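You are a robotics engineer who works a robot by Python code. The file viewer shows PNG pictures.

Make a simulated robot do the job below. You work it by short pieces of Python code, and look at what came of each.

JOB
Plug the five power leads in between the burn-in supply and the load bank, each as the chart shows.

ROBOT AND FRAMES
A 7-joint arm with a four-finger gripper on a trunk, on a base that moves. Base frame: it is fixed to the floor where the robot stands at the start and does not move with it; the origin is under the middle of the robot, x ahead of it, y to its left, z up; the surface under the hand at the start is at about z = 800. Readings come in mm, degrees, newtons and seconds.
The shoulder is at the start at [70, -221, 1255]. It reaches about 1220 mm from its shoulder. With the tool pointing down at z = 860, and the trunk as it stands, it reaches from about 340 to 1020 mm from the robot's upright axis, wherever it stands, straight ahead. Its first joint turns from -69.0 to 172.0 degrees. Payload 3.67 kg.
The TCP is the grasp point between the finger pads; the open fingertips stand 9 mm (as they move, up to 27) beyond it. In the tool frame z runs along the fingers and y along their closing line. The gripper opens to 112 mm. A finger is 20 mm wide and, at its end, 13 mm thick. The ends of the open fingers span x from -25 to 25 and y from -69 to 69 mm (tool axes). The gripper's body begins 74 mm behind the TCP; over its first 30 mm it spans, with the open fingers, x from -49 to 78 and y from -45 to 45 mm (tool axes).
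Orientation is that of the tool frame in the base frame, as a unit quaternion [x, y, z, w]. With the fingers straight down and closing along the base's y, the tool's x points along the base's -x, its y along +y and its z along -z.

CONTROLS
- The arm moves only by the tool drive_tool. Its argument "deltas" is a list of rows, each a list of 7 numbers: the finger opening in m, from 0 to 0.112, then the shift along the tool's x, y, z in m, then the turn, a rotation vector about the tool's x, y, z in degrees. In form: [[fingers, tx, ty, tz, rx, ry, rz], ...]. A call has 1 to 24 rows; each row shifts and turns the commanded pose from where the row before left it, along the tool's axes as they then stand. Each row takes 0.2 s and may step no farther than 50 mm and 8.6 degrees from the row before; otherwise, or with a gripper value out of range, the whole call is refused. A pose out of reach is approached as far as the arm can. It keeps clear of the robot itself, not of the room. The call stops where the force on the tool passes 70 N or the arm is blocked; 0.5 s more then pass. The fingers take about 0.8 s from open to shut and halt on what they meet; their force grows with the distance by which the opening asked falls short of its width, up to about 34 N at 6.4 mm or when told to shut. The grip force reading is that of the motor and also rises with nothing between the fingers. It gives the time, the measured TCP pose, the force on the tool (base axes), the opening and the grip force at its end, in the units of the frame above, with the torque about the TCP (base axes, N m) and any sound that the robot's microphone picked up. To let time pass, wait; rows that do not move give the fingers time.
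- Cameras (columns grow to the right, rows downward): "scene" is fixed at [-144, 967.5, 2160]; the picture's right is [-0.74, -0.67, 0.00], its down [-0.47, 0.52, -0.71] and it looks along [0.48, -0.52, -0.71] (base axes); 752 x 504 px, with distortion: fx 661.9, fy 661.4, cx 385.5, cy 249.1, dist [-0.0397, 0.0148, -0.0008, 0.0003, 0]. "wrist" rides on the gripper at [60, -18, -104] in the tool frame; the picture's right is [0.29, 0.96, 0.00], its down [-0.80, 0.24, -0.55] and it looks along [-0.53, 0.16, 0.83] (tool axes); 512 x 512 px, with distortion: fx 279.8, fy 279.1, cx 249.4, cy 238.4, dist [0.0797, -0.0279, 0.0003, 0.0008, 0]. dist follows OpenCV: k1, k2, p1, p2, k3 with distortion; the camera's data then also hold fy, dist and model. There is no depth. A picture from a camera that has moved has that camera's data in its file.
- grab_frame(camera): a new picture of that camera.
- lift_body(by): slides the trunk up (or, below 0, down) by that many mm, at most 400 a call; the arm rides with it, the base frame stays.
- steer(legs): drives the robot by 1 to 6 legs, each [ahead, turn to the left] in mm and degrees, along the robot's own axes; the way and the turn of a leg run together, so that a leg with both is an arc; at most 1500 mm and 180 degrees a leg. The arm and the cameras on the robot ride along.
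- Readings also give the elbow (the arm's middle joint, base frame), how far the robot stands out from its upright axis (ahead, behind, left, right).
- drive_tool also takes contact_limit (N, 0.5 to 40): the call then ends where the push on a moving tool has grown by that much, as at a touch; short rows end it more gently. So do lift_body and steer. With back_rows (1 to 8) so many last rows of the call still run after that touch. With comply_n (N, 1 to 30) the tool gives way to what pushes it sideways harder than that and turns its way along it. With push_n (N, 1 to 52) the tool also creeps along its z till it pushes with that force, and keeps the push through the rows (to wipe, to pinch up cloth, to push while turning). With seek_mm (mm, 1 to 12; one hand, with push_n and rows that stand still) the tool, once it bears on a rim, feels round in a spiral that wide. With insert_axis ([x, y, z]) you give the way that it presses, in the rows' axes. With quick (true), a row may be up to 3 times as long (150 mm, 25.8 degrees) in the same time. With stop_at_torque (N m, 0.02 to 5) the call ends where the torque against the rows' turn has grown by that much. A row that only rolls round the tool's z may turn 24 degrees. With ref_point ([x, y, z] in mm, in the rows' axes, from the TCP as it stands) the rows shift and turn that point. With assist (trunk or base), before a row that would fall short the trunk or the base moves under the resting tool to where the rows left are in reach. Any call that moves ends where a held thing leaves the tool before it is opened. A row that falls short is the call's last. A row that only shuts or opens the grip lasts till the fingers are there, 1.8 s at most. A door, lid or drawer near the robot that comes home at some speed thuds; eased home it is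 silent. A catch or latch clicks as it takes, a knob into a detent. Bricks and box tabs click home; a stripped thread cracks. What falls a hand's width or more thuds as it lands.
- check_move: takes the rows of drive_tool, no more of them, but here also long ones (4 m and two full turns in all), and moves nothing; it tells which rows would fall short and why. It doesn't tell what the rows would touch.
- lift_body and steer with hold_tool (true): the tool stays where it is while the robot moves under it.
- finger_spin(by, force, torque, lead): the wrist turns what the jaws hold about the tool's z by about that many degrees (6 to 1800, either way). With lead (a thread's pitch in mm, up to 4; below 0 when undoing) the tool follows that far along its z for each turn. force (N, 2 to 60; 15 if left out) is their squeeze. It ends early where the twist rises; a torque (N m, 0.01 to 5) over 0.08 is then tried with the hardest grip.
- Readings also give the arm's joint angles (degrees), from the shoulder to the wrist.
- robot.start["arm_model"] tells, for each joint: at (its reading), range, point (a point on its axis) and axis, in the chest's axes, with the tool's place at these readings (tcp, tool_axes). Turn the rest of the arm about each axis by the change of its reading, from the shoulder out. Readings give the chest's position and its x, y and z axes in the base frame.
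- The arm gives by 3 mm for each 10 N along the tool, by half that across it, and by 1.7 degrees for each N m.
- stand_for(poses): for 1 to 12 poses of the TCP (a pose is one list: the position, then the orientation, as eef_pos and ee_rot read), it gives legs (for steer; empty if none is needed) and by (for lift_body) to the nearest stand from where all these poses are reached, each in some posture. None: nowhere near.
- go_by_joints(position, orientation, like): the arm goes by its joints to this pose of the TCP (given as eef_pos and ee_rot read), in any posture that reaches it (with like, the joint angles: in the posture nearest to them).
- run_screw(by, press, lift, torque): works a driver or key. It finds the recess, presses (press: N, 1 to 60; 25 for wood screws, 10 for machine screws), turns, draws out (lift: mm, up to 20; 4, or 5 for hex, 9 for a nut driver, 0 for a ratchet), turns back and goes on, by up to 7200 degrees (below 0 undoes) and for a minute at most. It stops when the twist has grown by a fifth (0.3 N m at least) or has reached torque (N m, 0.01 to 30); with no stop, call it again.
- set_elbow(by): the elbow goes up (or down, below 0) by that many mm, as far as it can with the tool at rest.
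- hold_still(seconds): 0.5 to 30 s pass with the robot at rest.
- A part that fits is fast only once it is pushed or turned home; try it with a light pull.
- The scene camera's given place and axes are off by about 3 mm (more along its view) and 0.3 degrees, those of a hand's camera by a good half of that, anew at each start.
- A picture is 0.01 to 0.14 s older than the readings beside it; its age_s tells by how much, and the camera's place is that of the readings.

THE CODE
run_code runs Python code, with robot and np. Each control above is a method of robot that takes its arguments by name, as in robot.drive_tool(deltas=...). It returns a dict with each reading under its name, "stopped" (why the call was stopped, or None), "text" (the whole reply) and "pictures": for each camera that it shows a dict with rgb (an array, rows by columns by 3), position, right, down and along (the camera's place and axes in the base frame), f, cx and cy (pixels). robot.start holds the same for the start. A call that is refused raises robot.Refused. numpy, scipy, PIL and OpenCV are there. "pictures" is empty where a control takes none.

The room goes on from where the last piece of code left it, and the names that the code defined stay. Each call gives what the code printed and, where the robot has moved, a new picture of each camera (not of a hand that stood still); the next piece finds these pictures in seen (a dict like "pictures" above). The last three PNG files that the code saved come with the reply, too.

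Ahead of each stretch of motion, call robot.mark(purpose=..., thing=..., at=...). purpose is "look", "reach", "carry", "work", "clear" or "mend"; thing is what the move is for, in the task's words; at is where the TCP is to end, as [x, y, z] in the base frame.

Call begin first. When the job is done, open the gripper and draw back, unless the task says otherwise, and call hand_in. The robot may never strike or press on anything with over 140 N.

Request:
begin()

```text
The code runs in /workdir/runs/start0.
time: 0.0
eef_pos: [486.8, 231.6, 1108.1]
ee_rot: [0.001, 1.0, 0.001, 0.0]
contact_force: [0.3, -0.8, 0.6]
ft_torque: [-0.01, 0.0, 0.03]
grip_width: 111.7
gripper_force: 0.0
joint angles: [119.3, 3.4, 73.8, 112.2, 113.7, 67.4, -80.2]
elbow: [528.7, -217.6, 1502.0]
trunk travel left (down, up): [-703.0, 137.0]
robot x, y, heading: [-1.9, 3.9, -0.0]
stands out: [615.0, 280.0, 309.0, 304.0]
chest position: [0.1, -1.0, 1254.3]
chest axes: [[1.0, 0.0, -0.0002], [0.0, 1.0, 0.0001], [0.0002, -0.0001, 1.0]]
at 0 s; pictures: scene, wrist
```

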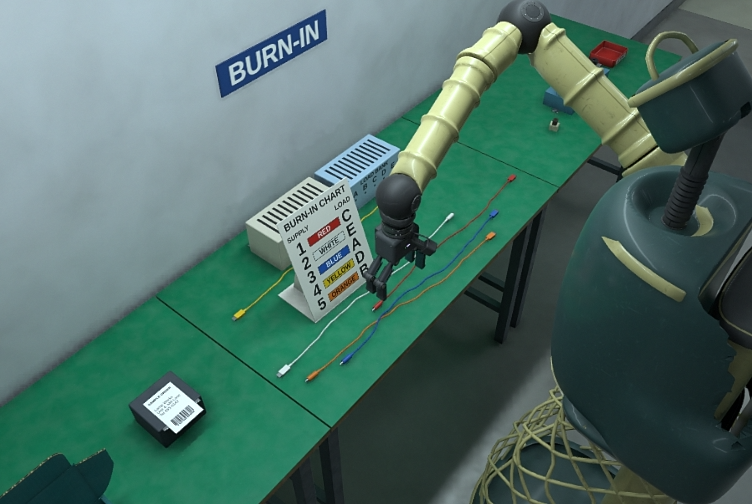

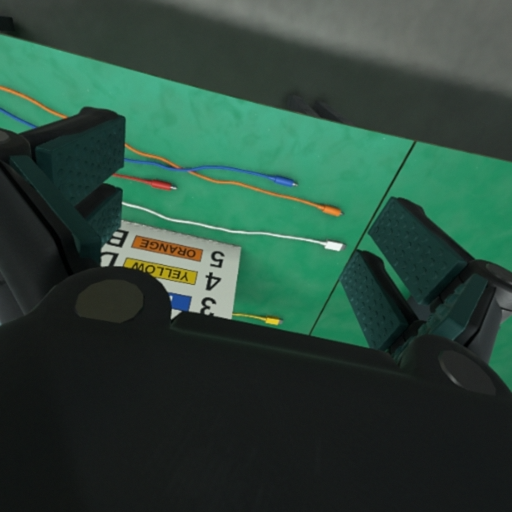

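```python
from PIL import Image
import cv2, json
s=robot.start
for k,v in s.items():
    if k not in('pictures',): print(k, v)
for c,p in s['pictures'].items():
    print(c,{k:v for k,v in p.items() if k!='rgb'})
def crop(p,box,sc,name):
    im=Image.fromarray(p['rgb'] if isinstance(p,dict) else p).crop(box)
    im=im.resize((int(im.width*sc),int(im.height*sc)),Image.BICUBIC); im.save(name)
crop(s['pictures']['scene'],(220,120,420,330),5,'a.png')
crop(s['pictures']['scene'],(250,160,540,400),4,'b.png')
crop(s['pictures']['wrist'],(0,60,400,360),3,'c.png')
```

```text
stopped None
text time: 0.0
eef_pos: [486.8, 231.6, 1108.1]
ee_rot: [0.001, 1.0, 0.001, 0.0]
contact_force: [0.3, -0.8, 0.6]
ft_torque: [-0.01, 0.0, 0.03]
grip_width: 111.7
gripper_force: 0.0
joint angles: [119.3, 3.4, 73.8, 112.2, 113.7, 67.4, -80.2]
elbow: [528.7, -217.6, 1502.0]
trunk travel left (down, up): [-703.0, 137.0]
robot x, y, heading: [-1.9, 3.9, -0.0]
stands out: [615.0, 280.0, 309.0, 304.0]
chest position: [0.1, -1.0, 1254.3]
chest axes: [[1.0, 0.0, -0.0002], [0.0, 1.0, 0.0001], [0.0002, -0.0001, 1.0]]
time 0.0
eef_pos [486.8, 231.6, 1108.1]
ee_rot [0.001, 1.0, 0.001, 0.0]
contact_force [0.3, -0.8, 0.6]
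ft_torque [-0.01, 0.0, 0.03]
grip_width 111.7
gripper_force 0.0
joint angles [119.3, 3.4, 73.8, 112.2, 113.7, 67.4, -80.2]
elbow [528.7, -217.6, 1502.0]
trunk travel left (down, up) [-703.0, 137.0]
robot x, y, heading [-1.9, 3.9, -0.0]
stands out [615.0, 280.0, 309.0, 304.0]
chest position [0.1, -1.0, 1254.3]
chest axes [[1.0, 0.0, -0.0002], [0.0, 1.0, 0.0001], [0.0002, -0.0001, 1.0]]
arm_model {'at': [119.3, 3.39, 73.79, 112.23, 113.66, 67.39, -80.2], 'range': [[-66.0, 170.0], [-23.0, 147.0], [-147.0, 147.0], [2.0, 144.0], [-164.0, 164.0], [-115.0, 115.0], [-172.0, 172.0]], 'point': [[69.8, -136.0, 0.1], [69.8, -221.3, 0.1], [205.6, -230.5, 76.4], [529.2, -217.0, 246.4], [537.1, -66.0, 200.8], [485.9, 230.9, 75.3], [485.9, 230.9, 20.3]], 'axis': [[0.0, -1.0, 0.0001], [0.4896, -0.0001, -0.872], [0.8704, -0.0591, 0.4887], [-0.4557, 0.2788, 0.8453], [-0.1569, 0.9096, -0.3846], [-0.9854, -0.1701, -0.0003], [0.0003, -0.0001, -1.0]], 'slides': [False, False, False, False, False, False, False], 'tcp': [486.0, 230.8, -146.2], 'tool_axes': [[-1.0, 0.0001, -0.0003], [0.0001, 1.0, -0.0001], [0.0003, -0.0001, -1.0]]}
scene {'position': array([-144. ,  967.5, 2160. ]), 'right': array([-0.7408, -0.6717,  0.    ]), 'down': array([-0.4747,  0.5235, -0.7075]), 'along': array([ 0.4752, -0.5242, -0.7067]), 'f': 661.9, 'cx': 385.5, 'cy': 249.1, 'fy': 661.4, 'dist': array([-0.0397,  0.0148, -0.0008,  0.0003,  0.    ]), 'model': 'radial', 'age_s': 0.044}
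wrist {'position': array([ 425. ,  210.9, 1211.9]), 'right': array([-2.866e-01,  9.580e-01,  4.000e-04]), 'down': array([0.7979, 0.2385, 0.5535]), 'along': array([ 0.5302,  0.159 , -0.8328]), 'f': 279.8, 'cx': 249.4, 'cy': 238.4, 'fy': 279.1, 'dist': array([ 0.0797, -0.0279,  0.0003,  0.0008,  0.    ]), 'model': 'radial', 'age_s': 0.028}
at 0 s; pictures: a.png, b.png, c.png
```

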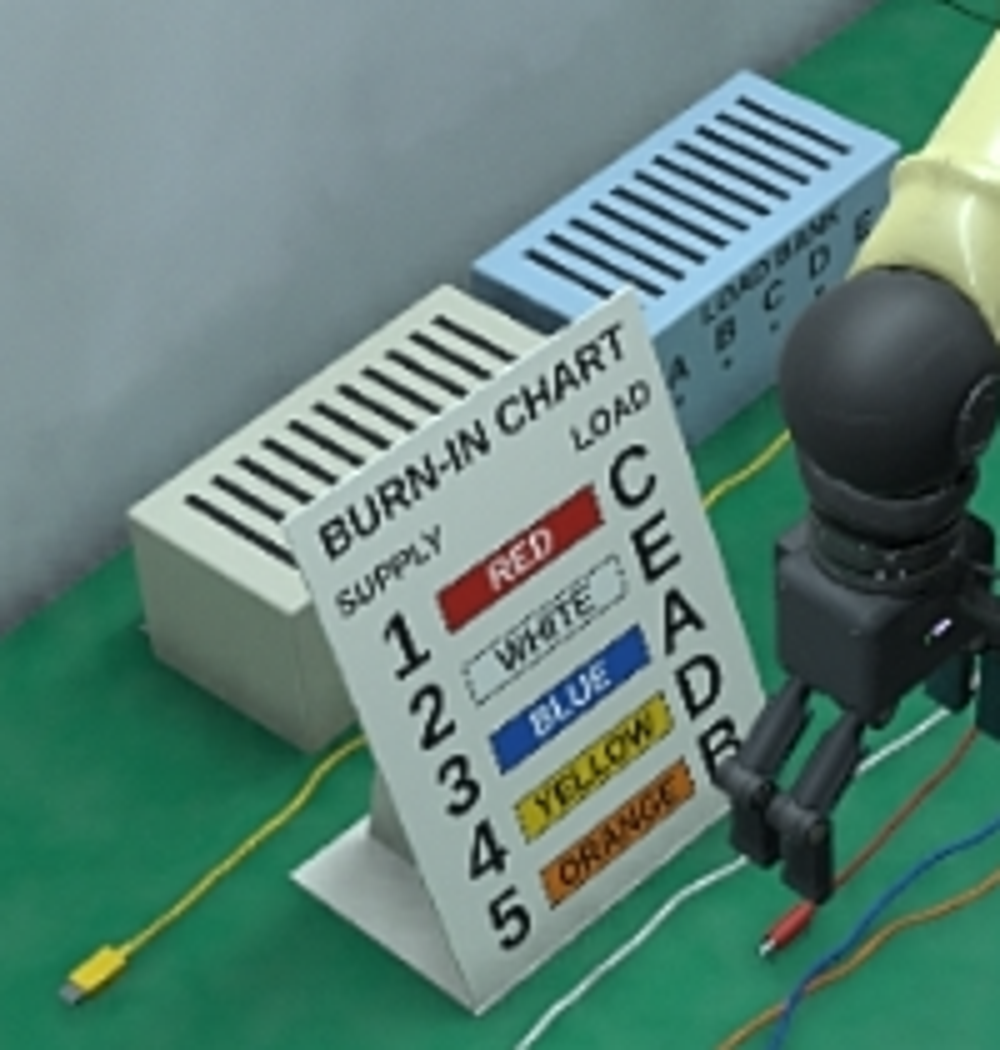

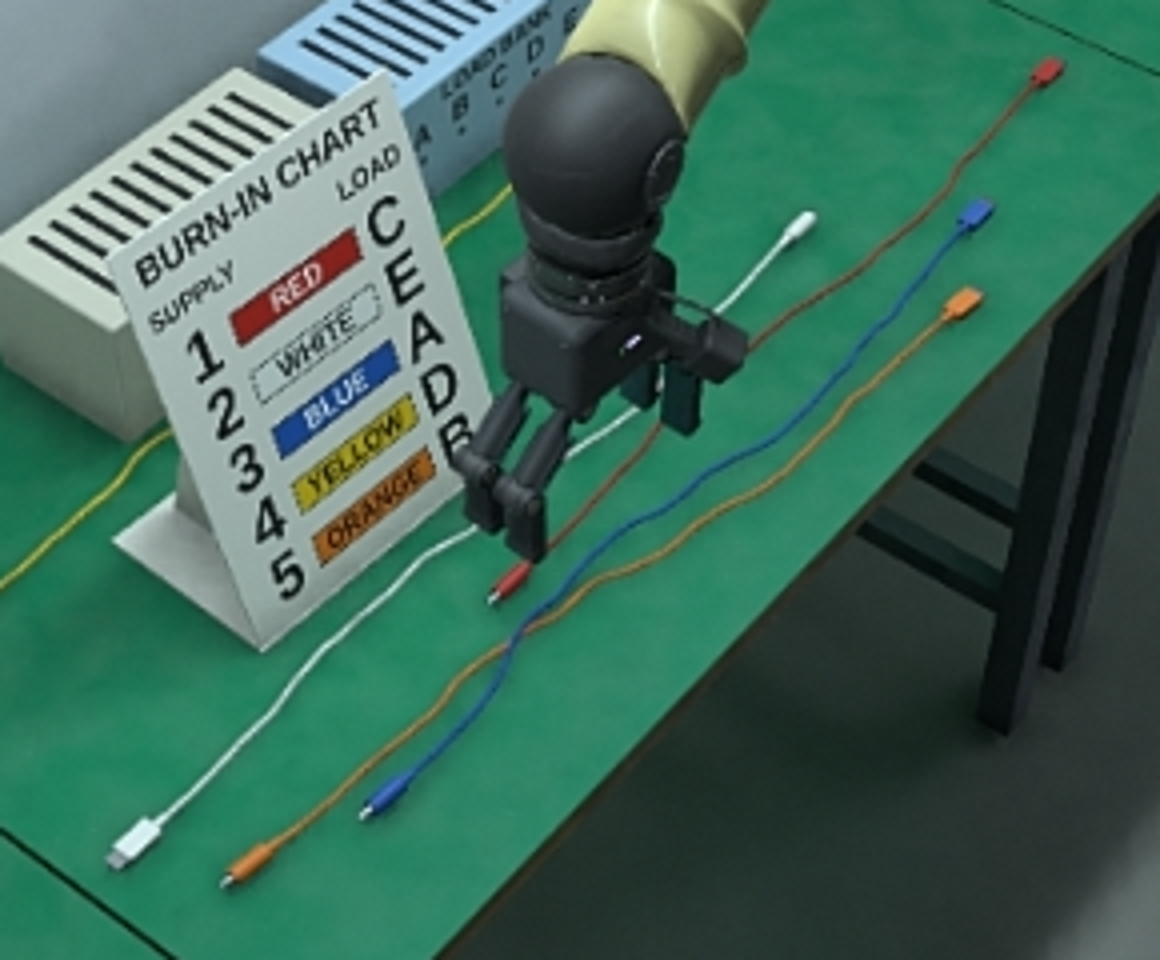

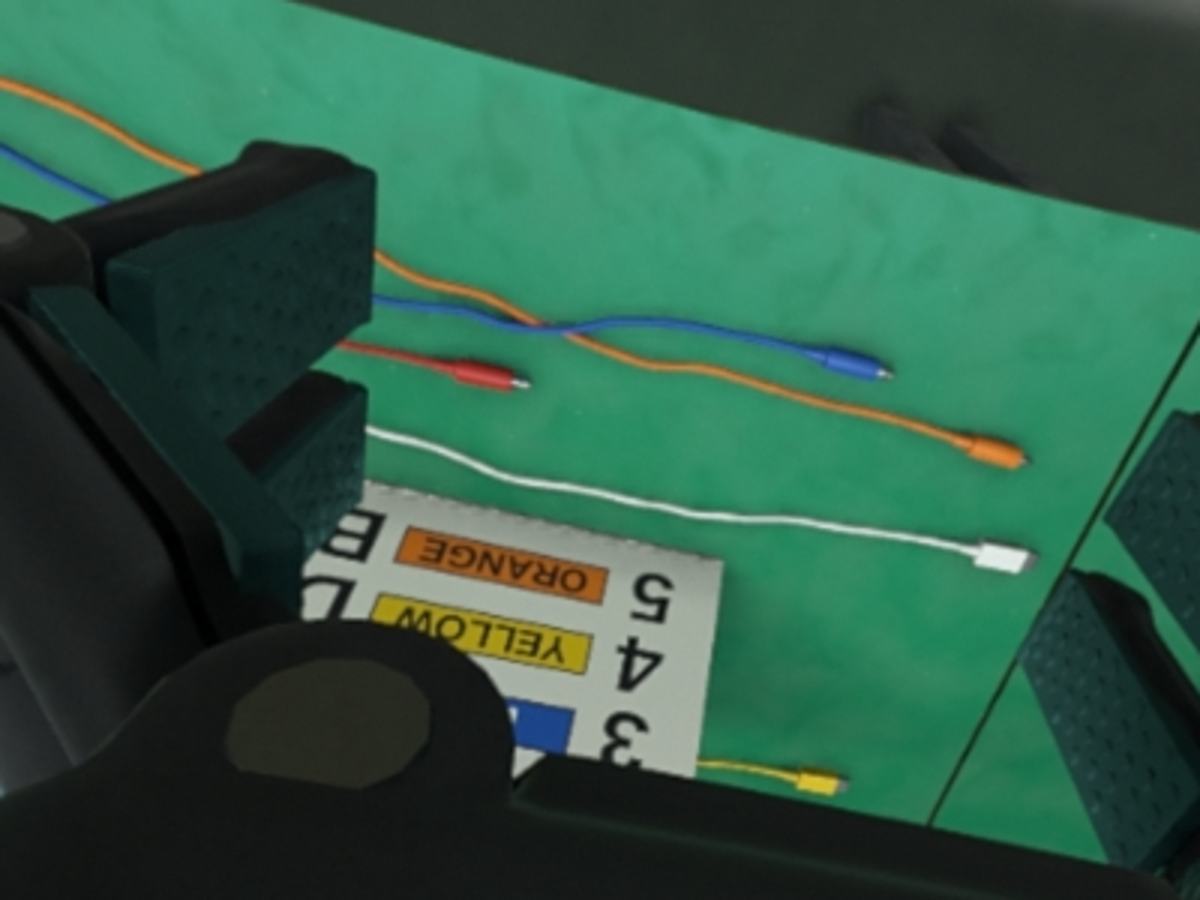

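```python
from scipy.spatial.transform import Rotation as R
np.set_printoptions(precision=1,suppress=True,linewidth=160)
def Kd(p): return np.array([[p['f'],0,p['cx']],[0,p['fy'],p['cy']],[0,0,1.]]),np.array(p['dist'],float)
def ray(p,u,v):
    K,d=Kd(p)
    n=cv2.undistortPoints(np.array([[[u,v]]],float),K,d)[0,0]
    r=n[0]*np.array(p['right'])+n[1]*np.array(p['down'])+np.array(p['along'])
    return np.array(p['position'],float), r/np.linalg.norm(r)
def onz(p,u,v,z=800):
    o,r=ray(p,u,v); return o+r*(z-o[2])/r[2]
def onplane(p,u,v,p0,n):
    o,r=ray(p,u,v); return o+r*np.dot(np.array(p0)-o,n)/np.dot(r,n)
def proj(p,P):
    K,d=Kd(p); P=np.atleast_2d(np.array(P,float))-np.array(p['position'])
    M=np.array([p['right'],p['down'],p['along']]); Q=P@M.T
    return cv2.projectPoints(Q.reshape(-1,1,3),np.zeros(3),np.zeros(3),K,d)[0].reshape(-1,2)
def tri(obs):
    A=np.zeros((3,3));b=np.zeros(3)
    rs=[ray(*o) for o in obs]
    for o,r in rs:
        M=np.eye(3)-np.outer(r,r);A+=M;b+=M@o
    X=np.linalg.solve(A,b)
    return X,[round(float(np.linalg.norm(np.cross(X-o,r))),2) for o,r in rs]
S0=s['pictures']['scene'];W0=s['pictures']['wrist']
A=lambda x,y:(220+x/5-.4,120+y/5-.4)
B=lambda x,y:(250+x/4-.4,160+y/4-.4)
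C=lambda x,y:(x/3-.33,60+y/3-.33)
for n,b,c in [('white usb',(133,843),(1003,557)),('orange barrel',(250,862),(995,452)),('blue barrel',(386,795),(853,365)),('red barrel',(512,580),(485,376)),('chart corner',(262,651),(722,560))]:
    print(n,tri([(S0,*B(*b)),(W0,*C(*c))]),onz(S0,*B(*b),804),onz(W0,*C(*c),804))
print('yellow usb',tri([(S0,*A(97,968)),(W0,*C(817,782))]))
for n,b in [('red usb',(1047,72)),('blue usb',(976,215)),('orange usb',(962,302)),('white barrel',(801,225))]:
    print(n,onz(S0,*B(*b),804))
for n,a in [('supply FL bot',(310,755)),('supply BL bot',(157,657)),('chart base back L',(290,877)),('chart front L',(478,1015)),('load front bot',(700,445)),('load front bot2',(780,385))]:
    print(n,onz(S0,*A(*a),800))
for z in (880,890,900,910,920):
    print(z,[onz(S0,*A(*a),z) for a in [(295,612),(128,513),(447,284),(470,268),(745,70),(900,145)]])
for z in (980,1000,1020,1040,1060):
    print(z,[onz(S0,*A(*a),z) for a in [(287,520),(632,288)]])
print('table edge',onz(S0,331,428),onz(S0,558,187), 'wall',onz(S0,157,296),onz(S0,402,117))
```

```text
white usb (array([667.4, 441.9, 797.5]), [6.71, 6.71]) [671.3 443.3 804. ] [656.  436.2 804. ]
orange barrel (array([601.5, 404. , 802.3]), [6.63, 6.63]) [608.1 404.4 804. ] [593.7 400.9 804. ]
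blue barrel (array([575.7, 311.9, 802.1]), [6.36, 6.36]) [581.7 313.1 804. ] [568.5 309.4 804. ]
red barrel (array([636.9, 130.5, 801.2]), [6.16, 6.16]) [642.2 131.7 804. ] [628.7 130.4 804. ]
chart corner (array([723.7, 280.8, 789.2]), [6.53, 6.53]) [722. 286. 804.] [705.6 278.2 804. ]
yellow usb (array([892.7, 400.4, 795.5]), [6.25, 6.25])
red usb [ 685.6 -557.7  804. ]
blue usb [ 626.4 -376.1  804. ]
orange usb [ 577.6 -290.1  804. ]
white barrel [ 718.8 -276.8  804. ]
supply FL bot [929.8 219.1 800. ]
supply BL bot [1054.6  226.9  800. ]
chart base back L [869.2 287.1 800. ]
chart front L [723.8 284.4 800. ]
load front bot [ 949.3 -119.   800. ]
load front bot2 [ 951.4 -194.3  800. ]
880 [array([954.7, 196.3, 880. ]), array([1086.8,  206.8,  880. ]), array([1103.9,  -58.5,  880. ]), array([1104.9,  -78.8,  880. ]), array([1122.9, -346.5,  880. ]), array([ 991.7, -353. ,  880. ])]
890 [array([946.1, 202.3, 890. ]), array([1077.2,  212.8,  890. ]), array([1094.2,  -50.5,  890. ]), array([1095.1,  -70.7,  890. ]), array([1113.1, -336.2,  890. ]), array([ 982.8, -342.7,  890. ])]
900 [array([937.5, 208.4, 900. ]), array([1067.6,  218.7,  900. ]), array([1084.4,  -42.5,  900. ]), array([1085.4,  -62.5,  900. ]), array([1103.2, -325.9,  900. ]), array([ 973.9, -332.4,  900. ])]
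910 [array([928.9, 214.4, 910. ]), array([1058. ,  224.7,  910. ]), array([1074.7,  -34.4,  910. ]), array([1075.6,  -54.3,  910. ]), array([1093.3, -315.7,  910. ]), array([ 965.1, -322.1,  910. ])]
920 [array([920.3, 220.4, 920. ]), array([1048.4,  230.6,  920. ]), array([1064.9,  -26.4,  920. ]), array([1065.9,  -46.2,  920. ]), array([1083.4, -305.4,  920. ]), array([ 956.2, -311.8,  920. ])]
980 [array([924.3, 213.5, 980. ]), array([926. , -46.2, 980. ])]
1000 [array([ 906.2,  226.2, 1000. ]), array([ 907.9,  -29. , 1000. ])]
1020 [array([ 888.1,  239. , 1020. ]), array([ 889.7,  -11.9, 1020. ])]
1040 [array([ 870. ,  251.8, 1040. ]), array([ 871.6,    5.3, 1040. ])]
1060 [array([ 851.9,  264.6, 1060. ]), array([ 853.5,   22.5, 1060. ])]
table edge [472.7 473.4 800. ] [ 549.2 -623.7  800. ] wall [1110.4  511.7  800. ] [1183.3 -585.9  800. ]
at 0 s; pictures: none, as the robot has not moved
```

```python
def avg(cam,n=6):
    ps=[robot.grab_frame(camera=cam)['pictures'][cam] for _ in range(n)]
    p=dict(ps[-1]); p['rgb']=np.clip(np.mean([q['rgb'].astype(float) for q in ps],0)+.5,0,255).astype(np.uint8); return p
S0=avg('scene',8);W0=avg('wrist',8)
from PIL import ImageDraw
def zoom(p,box,sc,name,step=10,gamma=1.0,pts=None):
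    a=p['rgb'] if isinstance(p,dict) else p
    a=(255*(a/255.)**gamma).astype(np.uint8)
    im=Image.fromarray(a).crop(box); im=im.resize((int(im.width*sc),int(im.height*sc)),Image.LANCZOS)
    d=ImageDraw.Draw(im)
    for u in range(-(-box[0]//step)*step,box[2],step):
        x=(u-box[0]+.5)*sc; d.line([(x,0),(x,8)],fill=(255,0,255)); d.text((x+2,8),str(u),fill=(255,0,255))
    for v in range(-(-box[1]//step)*step,box[3],step):
        y=(v-box[1]+.5)*sc; d.line([(0,y),(8,y)],fill=(255,0,255)); d.text((10,y-5),str(v),fill=(255,0,255))
    if pts is not None:
        for u,v in pts:
            x=(u-box[0]+.5)*sc;y=(v-box[1]+.5)*sc; d.ellipse([x-2,y-2,x+2,y+2],outline=(255,0,0))
    im.save(name)
    return lambda x,y:(box[0]+x/sc-.5,box[1]+y/sc-.5)
Za=zoom(S0,(225,230,345,335),9,'a.png')
Zb=zoom(W0,(255,165,355,265),10,'b.png')
Zc=zoom(S0,(335,140,455,310),7,'c.png',gamma=.7)
print(robot.grab_frame(camera='scene')['text'])
```

```text
taken
at 0 s; pictures: a.png, b.png, c.png
```

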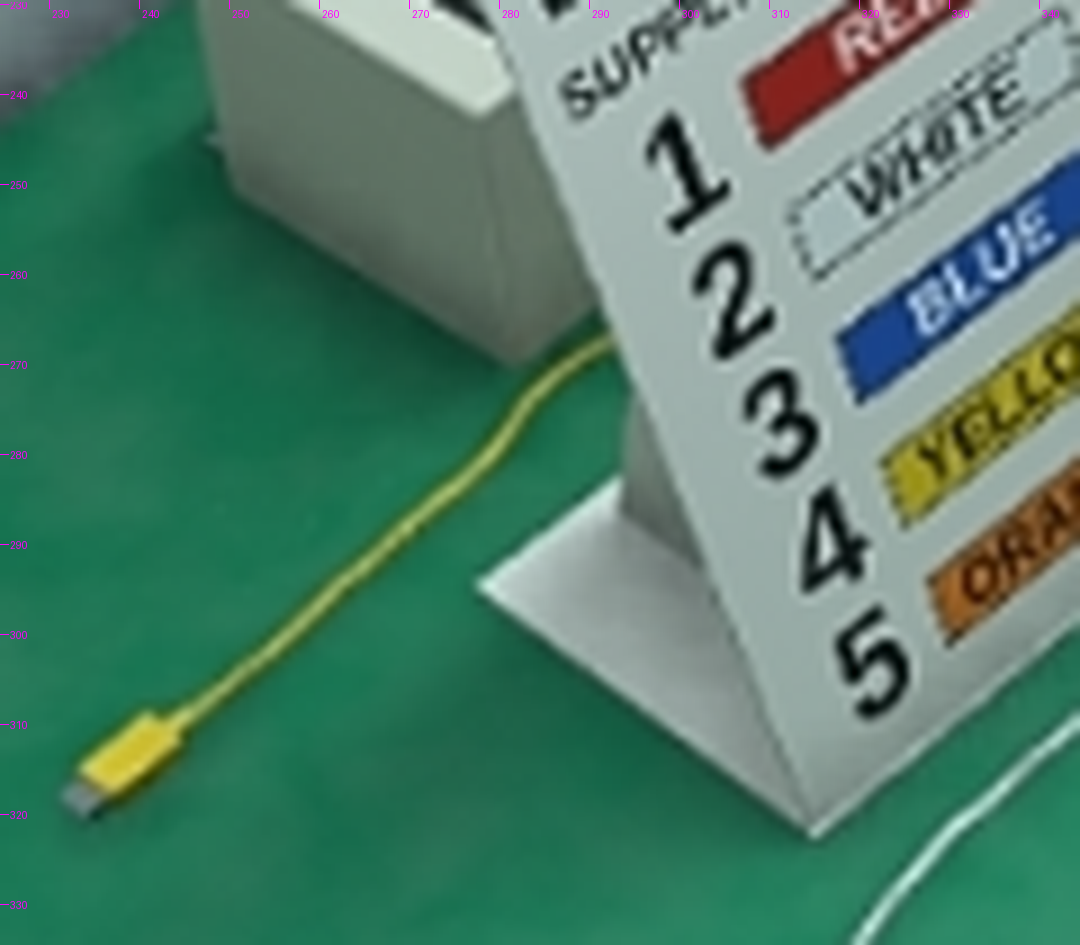

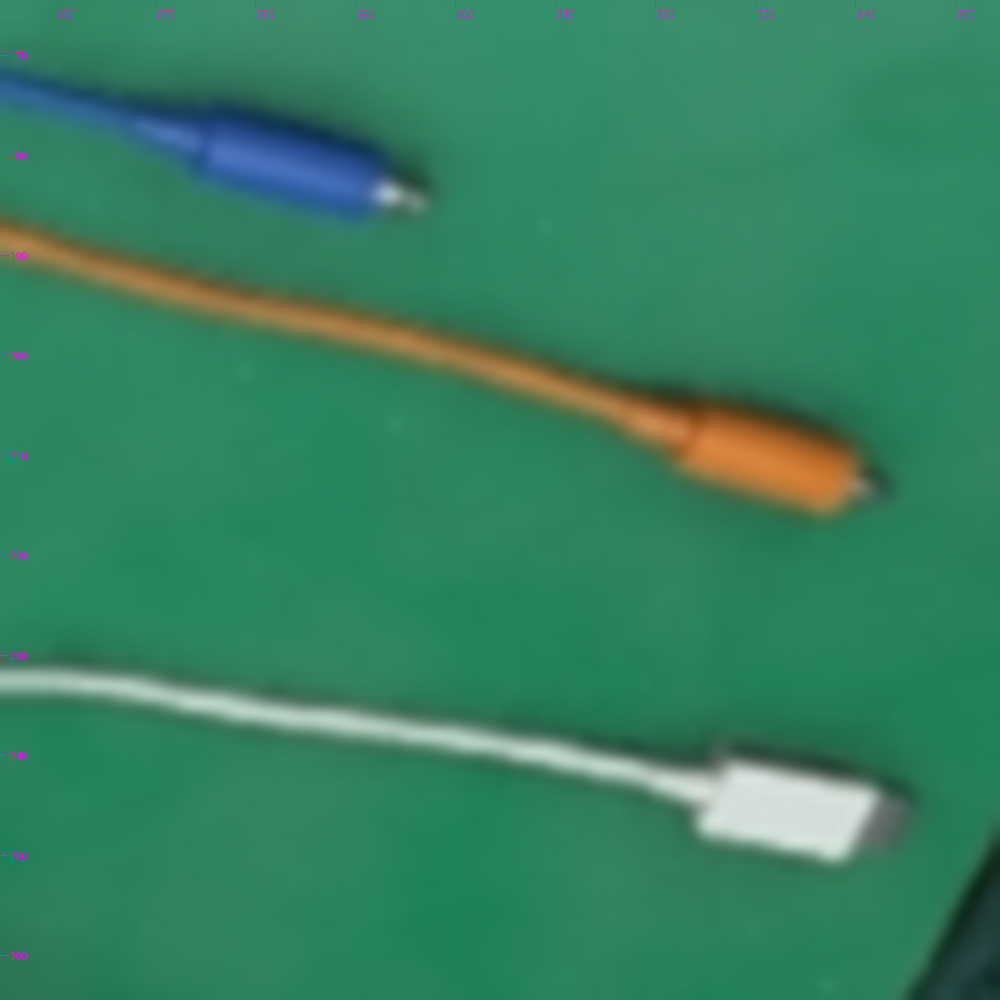

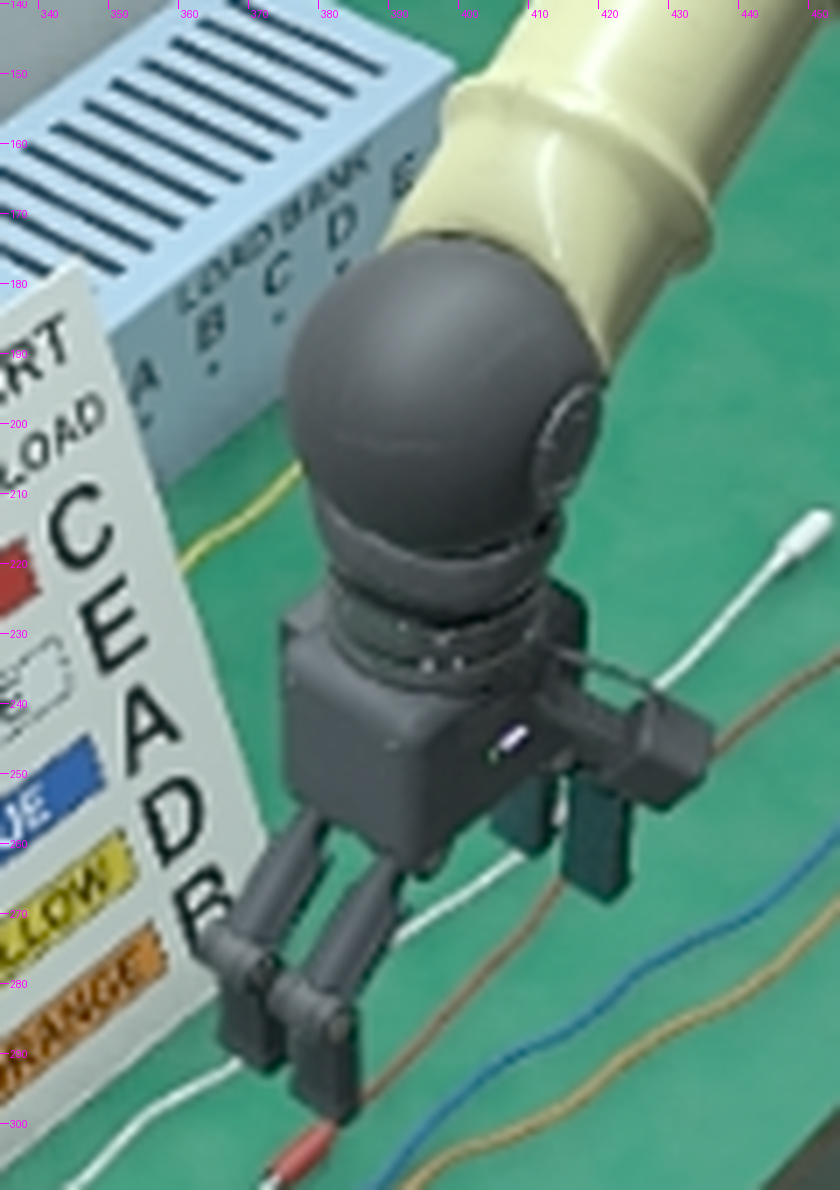

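```python
print('strut',onz(S0,*Za(622,515),803),onz(S0,*Za(700,572),803))
for z in (830,840,850,860): print(z,onz(S0,*Za(632,395),z))
print('base',onz(S0,*Za(478,584),803),onz(S0,*Za(615,478),803),onz(S0,*Za(815,838),801))
print('white usb',[onz(W0,*Zb(*q),807) for q in [(728,758),(880,788),(842,860),(697,833),(912,803),(890,848)]])
print('blue b',[onz(W0,*Zb(*q),806) for q in [(215,108),(385,150),(360,220),(195,175),(430,200),(130,115)]])
# load face
f0=onz(S0,*Zc(165,487),800);f1=onz(S0,*Zc(283,398),800);print(f0,f1)
th=np.radians(3.9);n=np.array([np.cos(th),np.sin(th),0])
for k,q in zip('ABCD',[(145,421),(213,368),(279,317),(342,267)]): print(k,onplane(S0,*Zc(*q),f0,n))
print('top',onplane(S0,*Zc(457,63),f0,n),onplane(S0,*Zc(108,333),f0,n))
print(onz(S0,*Za(517,368)),onplane(S0,*Za(482,117),onz(S0,*Za(517,368)),n))
print('hand',proj(S0,[[486.8,231.6,1108.1+221.5]]),Zc(445,392))
print(proj(S0,[[486.8-25,231.6+56,1099],[486.8-25,231.6+69,1099],[486.8-25,231.6-56,1099]]),Zc(357,1112),Zc(338,1124),Zc(610,903))
```

```text
strut [857.2 239.  803. ] [822.5 238.7 803. ]
830 [871.5 218.3 830. ]
840 [863.8 224.  840. ]
850 [856.2 229.6 850. ]
860 [848.6 235.2 860. ]
base [868.6 287.2 803. ] [870.1 230.2 803. ] [723.4 285.2 801. ]
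white usb [array([647.9, 418.8, 807. ]), array([646.2, 446.5, 807. ]), array([662.2, 447.4, 807. ]), array([664.1, 420.5, 807. ]), array([647.5, 453.3, 807. ]), array([657.4, 454.2, 807. ])]
blue b [array([562.2, 294. , 806. ]), array([561.2, 321. , 806. ]), array([572.8, 321.5, 806. ]), array([573.1, 294.7, 806. ]), array([566.7, 330.6, 806. ]), array([566.8, 282. , 806. ])]
[ 951.2 -114.2  800. ] [ 953.8 -193.7  800. ]
A [ 950.5 -102.8  846.1]
B [ 953.6 -149.   845.5]
C [ 956.7 -195.   844.7]
D [ 959.8 -240.   844.7]
top [ 965.5 -323.5  909.4] [949.  -81.8 909.2]
[929.7 217.9 800. ] [929.8 215.8 908.5]
hand [[399.5 198.6]] (398.07142857142856, 195.5)
[[389.3 299.9]
 [385.1 303.4]
 [423.4 271.2]] (385.5, 298.3571428571429) (382.7857142857143, 300.07142857142856) (421.6428571428571, 268.5)
at 0 s; pictures: none, as the robot has not moved
```

```python
AM=s['arm_model']
q0=np.array(AM['at']);PT=np.array(AM['point']);AX=np.array(AM['axis']);AX/=np.linalg.norm(AX,axis=1)[:,None];RG=np.array(AM['range'])
def fk(q,cp,cR):
    Rm=np.eye(3);t=np.zeros(3);pts=[];axs=[]
    for i in range(7):
        p=Rm@PT[i]+t;a=Rm@AX[i];pts.append(p);axs.append(a)
        Q=R.from_rotvec(a*np.radians(q[i]-q0[i])).as_matrix()
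        Rm=Q@Rm;t=Q@(t-p)+p
    tcp=Rm@np.array(AM['tcp'])+t;T=Rm@np.array(AM['tool_axes']).T
    return cR@tcp+cp,cR@T,np.array(pts)@cR.T+cp,np.array(axs)@cR.T
def Rz(a): return R.from_euler('z',a,degrees=True).as_matrix()
def down(psi,lean=0):
    # tool x has azimuth psi; lean>0: top of the hand leans toward tool +x
    return Rz(psi)@R.from_euler('y',lean,degrees=True).as_matrix()@np.diag([1.,-1,-1])
def ik(q,P,T,cp,cR,n=60):
    q=np.array(q,float);p0,T0,_,_=fk(q,cp,cR)
    for it in range(n):
        p,Tc,pts,axs=fk(q,cp,cR)
        e=np.r_[(P-p)/300,R.from_matrix(T@Tc.T).as_rotvec()]
        if np.linalg.norm(e)<1e-4:break
        e*=min(1,.1/np.linalg.norm(e))
        J=np.vstack([np.cross(axs,p-pts).T/300,axs.T])
        q+=np.degrees(J.T@np.linalg.solve(J@J.T+1e-4*np.eye(6),e))
    return q
def segd(a,b,c,d):
    t=np.linspace(0,1,80)[:,None];X=a+(b-a)*t;Y=c+(d-c)*t
    return np.linalg.norm(X[:,None]-Y[None],axis=2).min()
CT=[np.array([813,282,1090.]),np.array([815,45,1090.])]
seq=[('via',(700,-120,1050),140),('Yb',(900,-300,828),90),('D',(910,-241,868),184),('via',(900,100,1050),140),('Yu',(885,398,828),90),('4',(890,45,868),4),('via',(700,-50,1000),45),('Wu',(655,435,828),90),('via',(700,-50,1000),45),('2',(882,137,868),4),('Wb',(707,-277,828),-85),('E',(910,-287,868),4),('Ru',(675,-558,828),-85),('1',(879,183,868),4),('Rb',(630,130,828),90),('C',(905,-195,868),4),('Bu',(615,-376,828),-85),('3',(885,91,868),4),('Bb',(568,309,828),90),('A',(900,-103,868),4),('Ou',(566,-290,828),-85),('5',(892,0,868),4),('Ob',(594,401,828),90),('B',(902,-149,868),4)]
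for (L,a,up) in [(200,0,120),(210,25,120),(200,40,120)]:
    ar=np.radians(a);b=np.array([L,0]) if a==0 else L/ar*np.array([np.sin(ar),1-np.cos(ar)])
    cp=np.r_[b,1254+up];cR=Rz(a);q=q0.copy();print('---',L,a,up,fk(q,cp,cR)[0])
    for nme,P,psi in seq:
        q=ik(q,np.array(P,float),down(psi),cp,cR,200);_,_,pts,_=fk(q,cp,cR)
        if nme!='via':print(nme,q,pts[3],round(segd(pts[5],pts[4],*CT)))
print(robot.check_move(deltas=[[0.04,-0.3,-0.5,0.1,0,0,90]])['text'])
```

```text
--- 200 0 120 [ 686.   230.8 1227.8]
Yb [ 97.6  40.9  38.5  97.8  90.1  43.2 -35.9] [ 677.9 -544.6 1399.6] 358
D [  99.8   37.4   41.    99.8   91.4   46.5 -125.7] [ 695.8 -518.3 1419.6] 301
Yu [ 83.8 -24.5  49.1  51.9 111.3  56.9 -18. ] [ 726.4   19.2 1300.6] 51
4 [106.3  -0.5  30.3  94.6 113.8  31.8  68.3] [ 777.6 -198.  1489.6] 74
Wu [ 93.5 -32.8  45.6  77.2 106.9  46.1  11.9] [ 693.7   82.1 1374.6] 157
2 [104.5  -7.6  33.7  89.1 117.2  34.9  70.5] [ 773.8 -132.6 1473.4] 67
Wb [109.9  -5.1 -10.3 122.3 136.  -16.5 129. ] [ 769.5 -181.3 1517.1] 319
E [109.2  29.1  21.7  99.3 107.   31.3  45.8] [ 716.3 -462.  1494. ] 345
Ru [116.1  34.2 -18.2 112.3 109.1  -2.7 117.7] [ 665.2 -523.3 1529.6] 617
1 [102.8 -10.2  36.4  85.5 117.2  37.9  71.7] [ 771.6 -107.8 1457.9] 64
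Rb [107.4 -19.3  30.9 115.1  74.3  24.9  44.9] [ 741.7  -31.9 1488.9] 163
C [109.3  19.1  21.7 100.5 109.1  28.4  53.8] [ 748.9 -378.7 1506.2] 256
Bu [106.    1.9 -19.8 128.9 138.2 -28.4 115.6] [ 778.3 -250.9 1484.7] 413
3 [105.7  -4.5  31.6  92.2 116.1  32.7  69.4] [ 775.7 -161.5 1484.6] 69
Bb [104.2 -32.2  41.  101.6  94.2  32.6  35.7] [ 690.9   75.8 1452.3] 215
A [108.6  10.8  24.1  99.7 110.8  28.2  60.7] [ 767.2 -303.8 1506.4] 171
Ou [102.5 -11.5 -16.2 135.9 148.7 -37.2 118.5] [ 776.8 -127.6 1450.6] 321
5 [106.9   3.2  28.9  96.8 111.7  30.8  67.2] [ 776.8 -232.9 1494.8] 89
Ob [ 96.8 -33.1  45.5  87.5 101.2  42.5  23.3] [ 691.5   84.2 1398.6] 193
B [108.8  15.4  23.4 100.4 108.9  28.7  58.1] [ 758.8 -345.4 1505.1] 213
--- 210 25 120 [ 546.3  459.7 1227.8]
Yb [158.4 110.2  -0.8 107.1  64.2  74.5 -48.1] [ 537.1 -581.7 1193.2] 358
D [ 173.9  104.5  -16.8  110.7   67.7   74.5 -133.9] [ 589.9 -571.5 1231.2] 301
Yu [214.8 173.8 -39.9  80.7  26.6 104.2 -25.9] [663.8 -20.8 963.6] 74
4 [189.7 165.7  -3.  111.3  16.9 119.5  30. ] [ 523.7 -189.7  883.3] 52
Wu [204.2 178.1 -50.7  98.   21.1 111.1  -9.3] [568.  -17.  908.6] 199
2 [194.1 170.2 -10.1 107.7  13.7 119.4  35.4] [ 540.  -133.1  884.9] 40
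Wb [166.  181.5  42.  128.9   9.3 117.1  72.9] [ 274.5 -178.   862.6] 342
E [172.7 147.1  22.7 109.2  35.8 111.1  13.1] [ 465.5 -401.6  944.4] 345
Ru [161.1 167.7  66.  111.3  24.1 112.7  55.2] [ 286.8 -318.6  895.3] 602
1 [196.3 172.8 -13.1 105.   12.  119.   37.6] [ 547.2 -101.9  888.1] 39
Rb [183.3 150.7 -39.1 129.5  26.3 110.5 -13.2] [ 509.3 -315.2  911.8] 189
C [176.1 146.8  12.5 112.3  36.  111.4  23.5] [ 489.1 -387.2  941.8] 256
Bu [152.6 179.7  52.  131.   23.2 111.8  70.5] [ 175.1 -247.3  902.2] 468
3 [192.5 163.3 -10.5 109.8  20.9 118.1  38.2] [ 550.7 -194.9  893.8] 41
Bb [195.7 166.4 -55.6 117.6  22.6 113.8  -1.4] [ 543.2 -143.2  886.3] 250
A [181.6 149.1   2.9 113.4  33.7 113.   31.3] [ 517.9 -348.5  929.9] 171
Ou [145.  184.5  41.6 139.3  20.5 108.2  78.9] [ 103.3 -227.4  932. ] 419
5 [187.9 155.1  -5.7 112.6  28.4 115.7  36.8] [ 542.7 -278.6  910.3] 85
Ob [203.3 173.4 -57.8 105.9  24.8 111.5  -0.5] [574.9 -57.5 904.1] 234
B [178.2 144.3   5.3 113.2  38.4 109.9  30.9] [ 510.7 -394.1  953.1] 213
--- 200 40 120 [ 408.1  556.2 1227.8]
Yb [142.8 139.8  39.8 106.2  51.5  92.3 -66.8] [ 447.  -462.7 1053. ] 358
D [ 130.2  123.    35.9  110.8   63.8   81.  -144.1] [ 527.2 -518.5 1180.2] 301
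Yu [209.9 154.3 -34.3  90.9  37.3 102.3 -18.2] [715.4 -46.3 975.4] 75
4 [175.5 147.9   9.5 116.   35.3 112.3  42.6] [ 562.  -271.8  935.1] 58
Wu [202.5 161.2 -44.1 107.5  30.6 109.1   0.1] [637.7 -28.9 922. ] 181
2 [183.7 148.1  -2.3 113.7  34.9 112.3  51.3] [ 605.3 -225.5  935.1] 40
Wb [146.9 172.8  52.4 127.3  31.4 107.8  89.8] [ 240.3 -297.   932.6] 342
E [143.5 137.9  41.4 108.5  53.3  96.   21.3] [ 463.9 -465.7 1060.8] 345
Ru [137.8 166.7  73.2 105.3  44.5  99.3  66.9] [ 228.6 -385.2  997.8] 619
1 [187.9 150.4  -6.6 111.7  33.1 113.1  53.4] [ 617.9 -188.4  929.2] 41
Rb [173.5 132.2 -30.1 135.1  35.9  98.2   0.4] [ 612.2 -349.4 1009.9] 189
C [142.2 128.9  30.9 113.1  57.4  90.1  36.5] [ 520.  -483.4 1108.1] 256
Bu [127.2 173.5  56.5 127.1  44.7  93.3  88.6] [ 133.5 -380.8 1047.6] 468
3 [179.5 136.7  -4.6 115.2  44.9 104.6  56.9] [ 633.4 -308.1  993.7] 43
Bb [195.8 148.6 -51.9 125.4  33.2 107.   12.6] [ 650.5 -152.1  938.7] 225
A [148.7 120.4  17.1 115.7  59.2  86.4  49.9] [ 593.3 -470.9 1138.7] 171
Ou [118.4 172.6  44.2 136.4  41.2  86.4 102.4] [ 103.2 -409.8 1107.3] 419
5 [167.1 123.9   1.  116.6  54.5  93.2  57.3] [ 635.2 -407.2 1083.7] 89
Ob [205.7 154.6 -55.9 114.8  36.7 105.7  13.2] [680.1 -61.6 948. ] 197
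B [134.9 114.4  24.9 114.7  64.4  77.5  49.2] [ 596.9 -501.8 1208.8] 213
every row is in reach
at 0 s; pictures: scene, wrist
```

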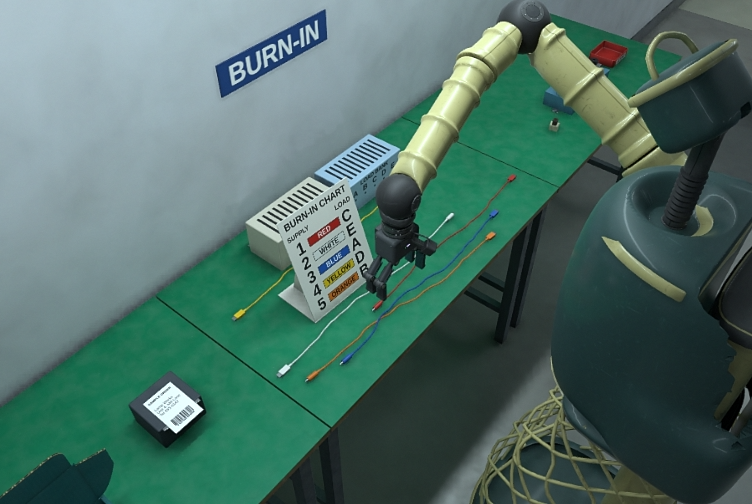

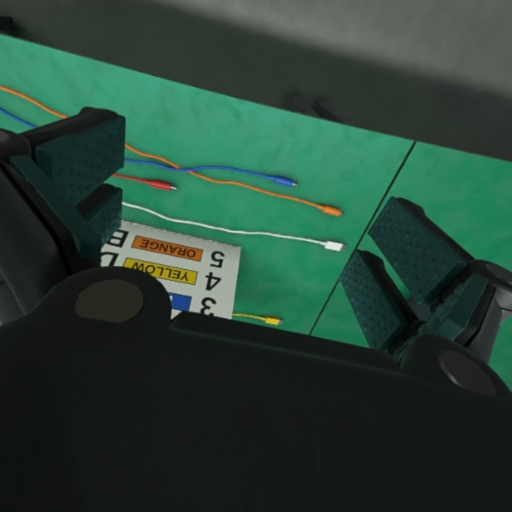

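```python
def ik(q,P,T,cp,cR,n=200,qref=None,kn=.05):
    q=np.array(q,float)
    for it in range(n):
        p,Tc,pts,axs=fk(q,cp,cR)
        e=np.r_[(P-p)/300,R.from_matrix(T@Tc.T).as_rotvec()]
        ne=np.linalg.norm(e)
        over=np.maximum(RG[:,0]+3-q,0)-np.maximum(q-RG[:,1]+3,0)
        if ne<1e-4 and abs(over).max()<.5:break
        e*=min(1,.05/max(ne,1e-9))
        J=np.vstack([np.cross(axs,p-pts).T/300,axs.T]);Ji=J.T@np.linalg.inv(J@J.T+1e-5*np.eye(6))
        z=over*.5+(0 if qref is None or ne<1e-2 else kn*(qref-q)*np.array([1,1,1,1,0,0,0]))
        q+=np.degrees(Ji@e)+(np.eye(7)-Ji@J)@z
    return q
for (L,a,up) in [(210,15,0),(210,15,120),(210,22,0)]:
    ar=np.radians(a);b=np.array([L,0]) if a==0 else L/ar*np.array([np.sin(ar),1-np.cos(ar)])
    cp=np.r_[b,1254+up];cR=Rz(a);q=q0.copy();print('---',L,a,up,fk(q,cp,cR)[0])
    for nme,P,psi in seq:
        q=ik(q,np.array(P,float),down(psi),cp,cR,150,q0,.01);_,_,pts,_=fk(q,cp,cR)
        if nme in('Yb','D','Yu','2','1','Ru','Ou','Ob','Bu'):print(nme,q,pts[3],round(segd(pts[5],pts[4],*CT)))
```

```text
--- 210 15 0 [ 617.3  376.1 1107.8]
Yb [115.7  73.2  34.4 112.4  84.8  58.8 -37.9] [ 620.3 -600.4 1300.9] 358
D [ 116.5   68.2   37.6  114.3   87.6   61.  -126.7] [ 652.6 -573.7 1323.7] 301
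Yu [ 98.5  -0.4  52.8  79.2 108.1  55.9  -3.8] [ 823.5   -2.7 1309. ] 73
2 [111.4  22.7  41.8 107.7 100.9  47.7  83. ] [ 827.7 -220.3 1407.7] 68
Ru [162.8  54.5 -53.1 120.9 105.7  13.9 104.8] [ 545.8 -567.1 1513.2] 620
1 [118.7   7.4  30.1 104.6 119.4  34.5  76.1] [ 798.5  -93.7 1475.2] 65
Bu [160.8  58.8 -41.9 140.8  52.2  29.  166.3] [ 554.2 -582.3 1480.3] 468
Ou [167.9  73.  -41.3 149.8  47.   50.4 171.1] [ 514.9 -641.5 1374.5] 419
Ob [203.2 189.5 -55.5 106.2  17.1 126.   -9.8] [513.8   0.1 795.4] 249
--- 210 15 120 [ 617.3  376.1 1227.8]
Yb [104.   64.   30.5 105.1  82.7  43.2 -34.1] [ 687.6 -548.7 1402.7] 358
D [ 108.3   58.8   29.4  107.9   85.1   44.6 -123. ] [ 715.8 -516.4 1433.3] 301
Yu [ 88.7  -3.1  49.9  71.3 103.6  51.9  -4.8] [ 817.4   19.3 1338.8] 76
2 [100.1  20.8  41.2 101.5  91.8  44.   86.6] [ 849.3 -197.9 1433.8] 68
Ru [149.6  67.  -42.5 113.2  78.6  14.4 129. ] [ 569.1 -610.5 1516.2] 620
1 [101.   14.5  39.7  98.4  96.6  42.   87. ] [ 848.2 -141.7 1443.7] 65
Bu [115.  112.8  22.8 131.6  50.9  66.2 133.1] [ 306.6 -677.2 1263.9] 468
Ou [103.7  89.   16.7 139.3  37.9  55.5 167.4] [ 493.6 -663.2 1345. ] 419
Ob [ 94.5 -14.3  46.6  99.   87.3  45.3  37.7] [ 773.1  109.5 1388.3] 166
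--- 210 22 0 [ 569.   435.9 1107.8]
Yb [122.6  89.3  32.4 114.1  79.6  67.1 -41.3] [ 583.  -606.6 1242.3] 358
D [ 119.    83.5   38.8  116.4   82.6   68.6 -129.2] [ 623.8 -584.1 1268.8] 301
Yu [ 97.6  10.9  54.8  85.6 101.8  57.4   0.9] [ 855.4  -10.7 1302.1] 79
2 [109.7  36.2  44.1 112.2  93.5  53.1  86.3] [ 847.4 -248.3 1376.2] 68
Ru [103.7 132.6  60.5 119.7  72.1  78.2  98.3] [ 211.9 -632.1 1158.8] 620
1 [ 99.1  37.4  59.  109.3  88.5  63.6  88.3] [ 859.9 -247.8 1303.7] 65
Bu [103.1 130.7  50.7 140.5  61.5  78.8 122.6] [ 224.8 -635.7 1159.7] 468
Ou [100.6 124.8  42.6 150.   52.7  77.2 139.1] [ 270.6 -648.2 1177.1] 419
Ob [ 95.8   3.1  60.2 111.2  84.6  60.5  40. ] [ 833.4   58.8 1289. ] 115
at 0 s; pictures: none, as the robot has not moved
```

```python
LOG={}
st=dict(s)
def show(r,full=False):
    global st
    st=r
    print('t',r['time'],'pos',r['eef_pos'],'rot',r['ee_rot'],'F',r['contact_force'],'T',r['ft_torque'],'w',r['grip_width'],'gf',r['gripper_force'],'q',r['joint angles'],'elbow',r['elbow'],'stop',r['stopped'])
    known=('time','eef_pos','ee_rot','contact_force','ft_torque','grip_width','gripper_force','joint angles','elbow','trunk travel','robot x','stands out','chest pos','chest axes')
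    for l in r['text'].split('\n'):
        if full or not l.startswith(known): print('   ',l)
    return r
robot.mark(purpose='reach',thing='yellow lead, round plug',at=[900,-300,830])
show(robot.steer(legs=[[180,13]]))
show(robot.lift_body(by=115),True)
```

```text
t 2.1 pos [598.1, 354.8, 1108.5] rot [-0.115, 0.993, 0.0, 0.0] F [-0.4, -0.2, 0.3] T [0.0, -0.04, 0.01] w 111.7 gf 0.1 q [119.3, 3.4, 73.8, 112.2, 113.7, 67.4, -80.2] elbow [744.7, -69.2, 1498.5] stop None
t 4.1 pos [599.8, 354.6, 1223.8] rot [-0.115, 0.993, 0.0, 0.0] F [0.6, -0.4, -0.2] T [0.02, -0.05, 0.02] w 111.7 gf 0.0 q [119.3, 3.4, 73.9, 112.1, 113.8, 67.5, -80.3] elbow [744.9, -70.4, 1617.3] stop None
    time: 4.1
    eef_pos: [599.8, 354.6, 1223.8]
    ee_rot: [-0.115, 0.993, 0.0, 0.0]
    contact_force: [0.6, -0.4, -0.2]
    ft_torque: [0.02, -0.05, 0.02]
    grip_width: 111.7
    gripper_force: 0.0
    joint angles: [119.3, 3.4, 73.9, 112.1, 113.8, 67.5, -80.3]
    elbow: [744.9, -70.4, 1617.3]
    trunk travel left (down, up): [-818.0, 22.0]
    robot x, y, heading: [177.8, 19.5, 13.6]
    stands out: [615.0, 280.0, 309.0, 304.0]
    chest position: [178.9, 19.5, 1368.7]
    chest axes: [[0.9737, 0.2279, -0.0005], [-0.2279, 0.9737, 0.0003], [0.0005, -0.0002, 1.0]]
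at 4 s; pictures: scene, wrist
```

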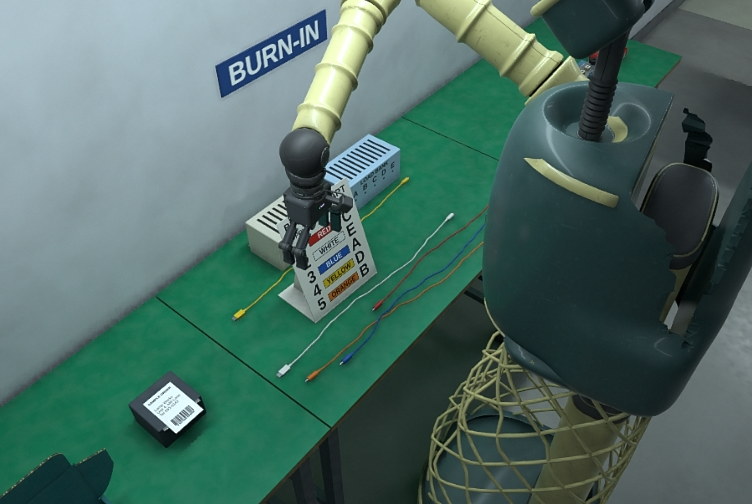

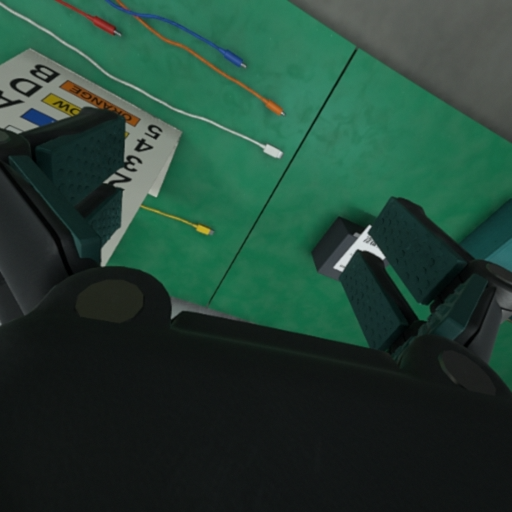

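```python
S1=avg('scene',8);W1=avg('wrist',6)
Za=zoom(S1,(340,130,420,220),11,'a.png')
Zb=zoom(W1,(10,10,310,270),3.6,'b.png',step=20)
Zc=zoom(S1,(270,170,400,390),4.6,'c.png')
print(W1['position'],W1['along'])
```

```text
[ 543.8  323.6 1327. ] [ 0.5  0.3 -0.8]
at 4 s; pictures: a.png, b.png, c.png
```

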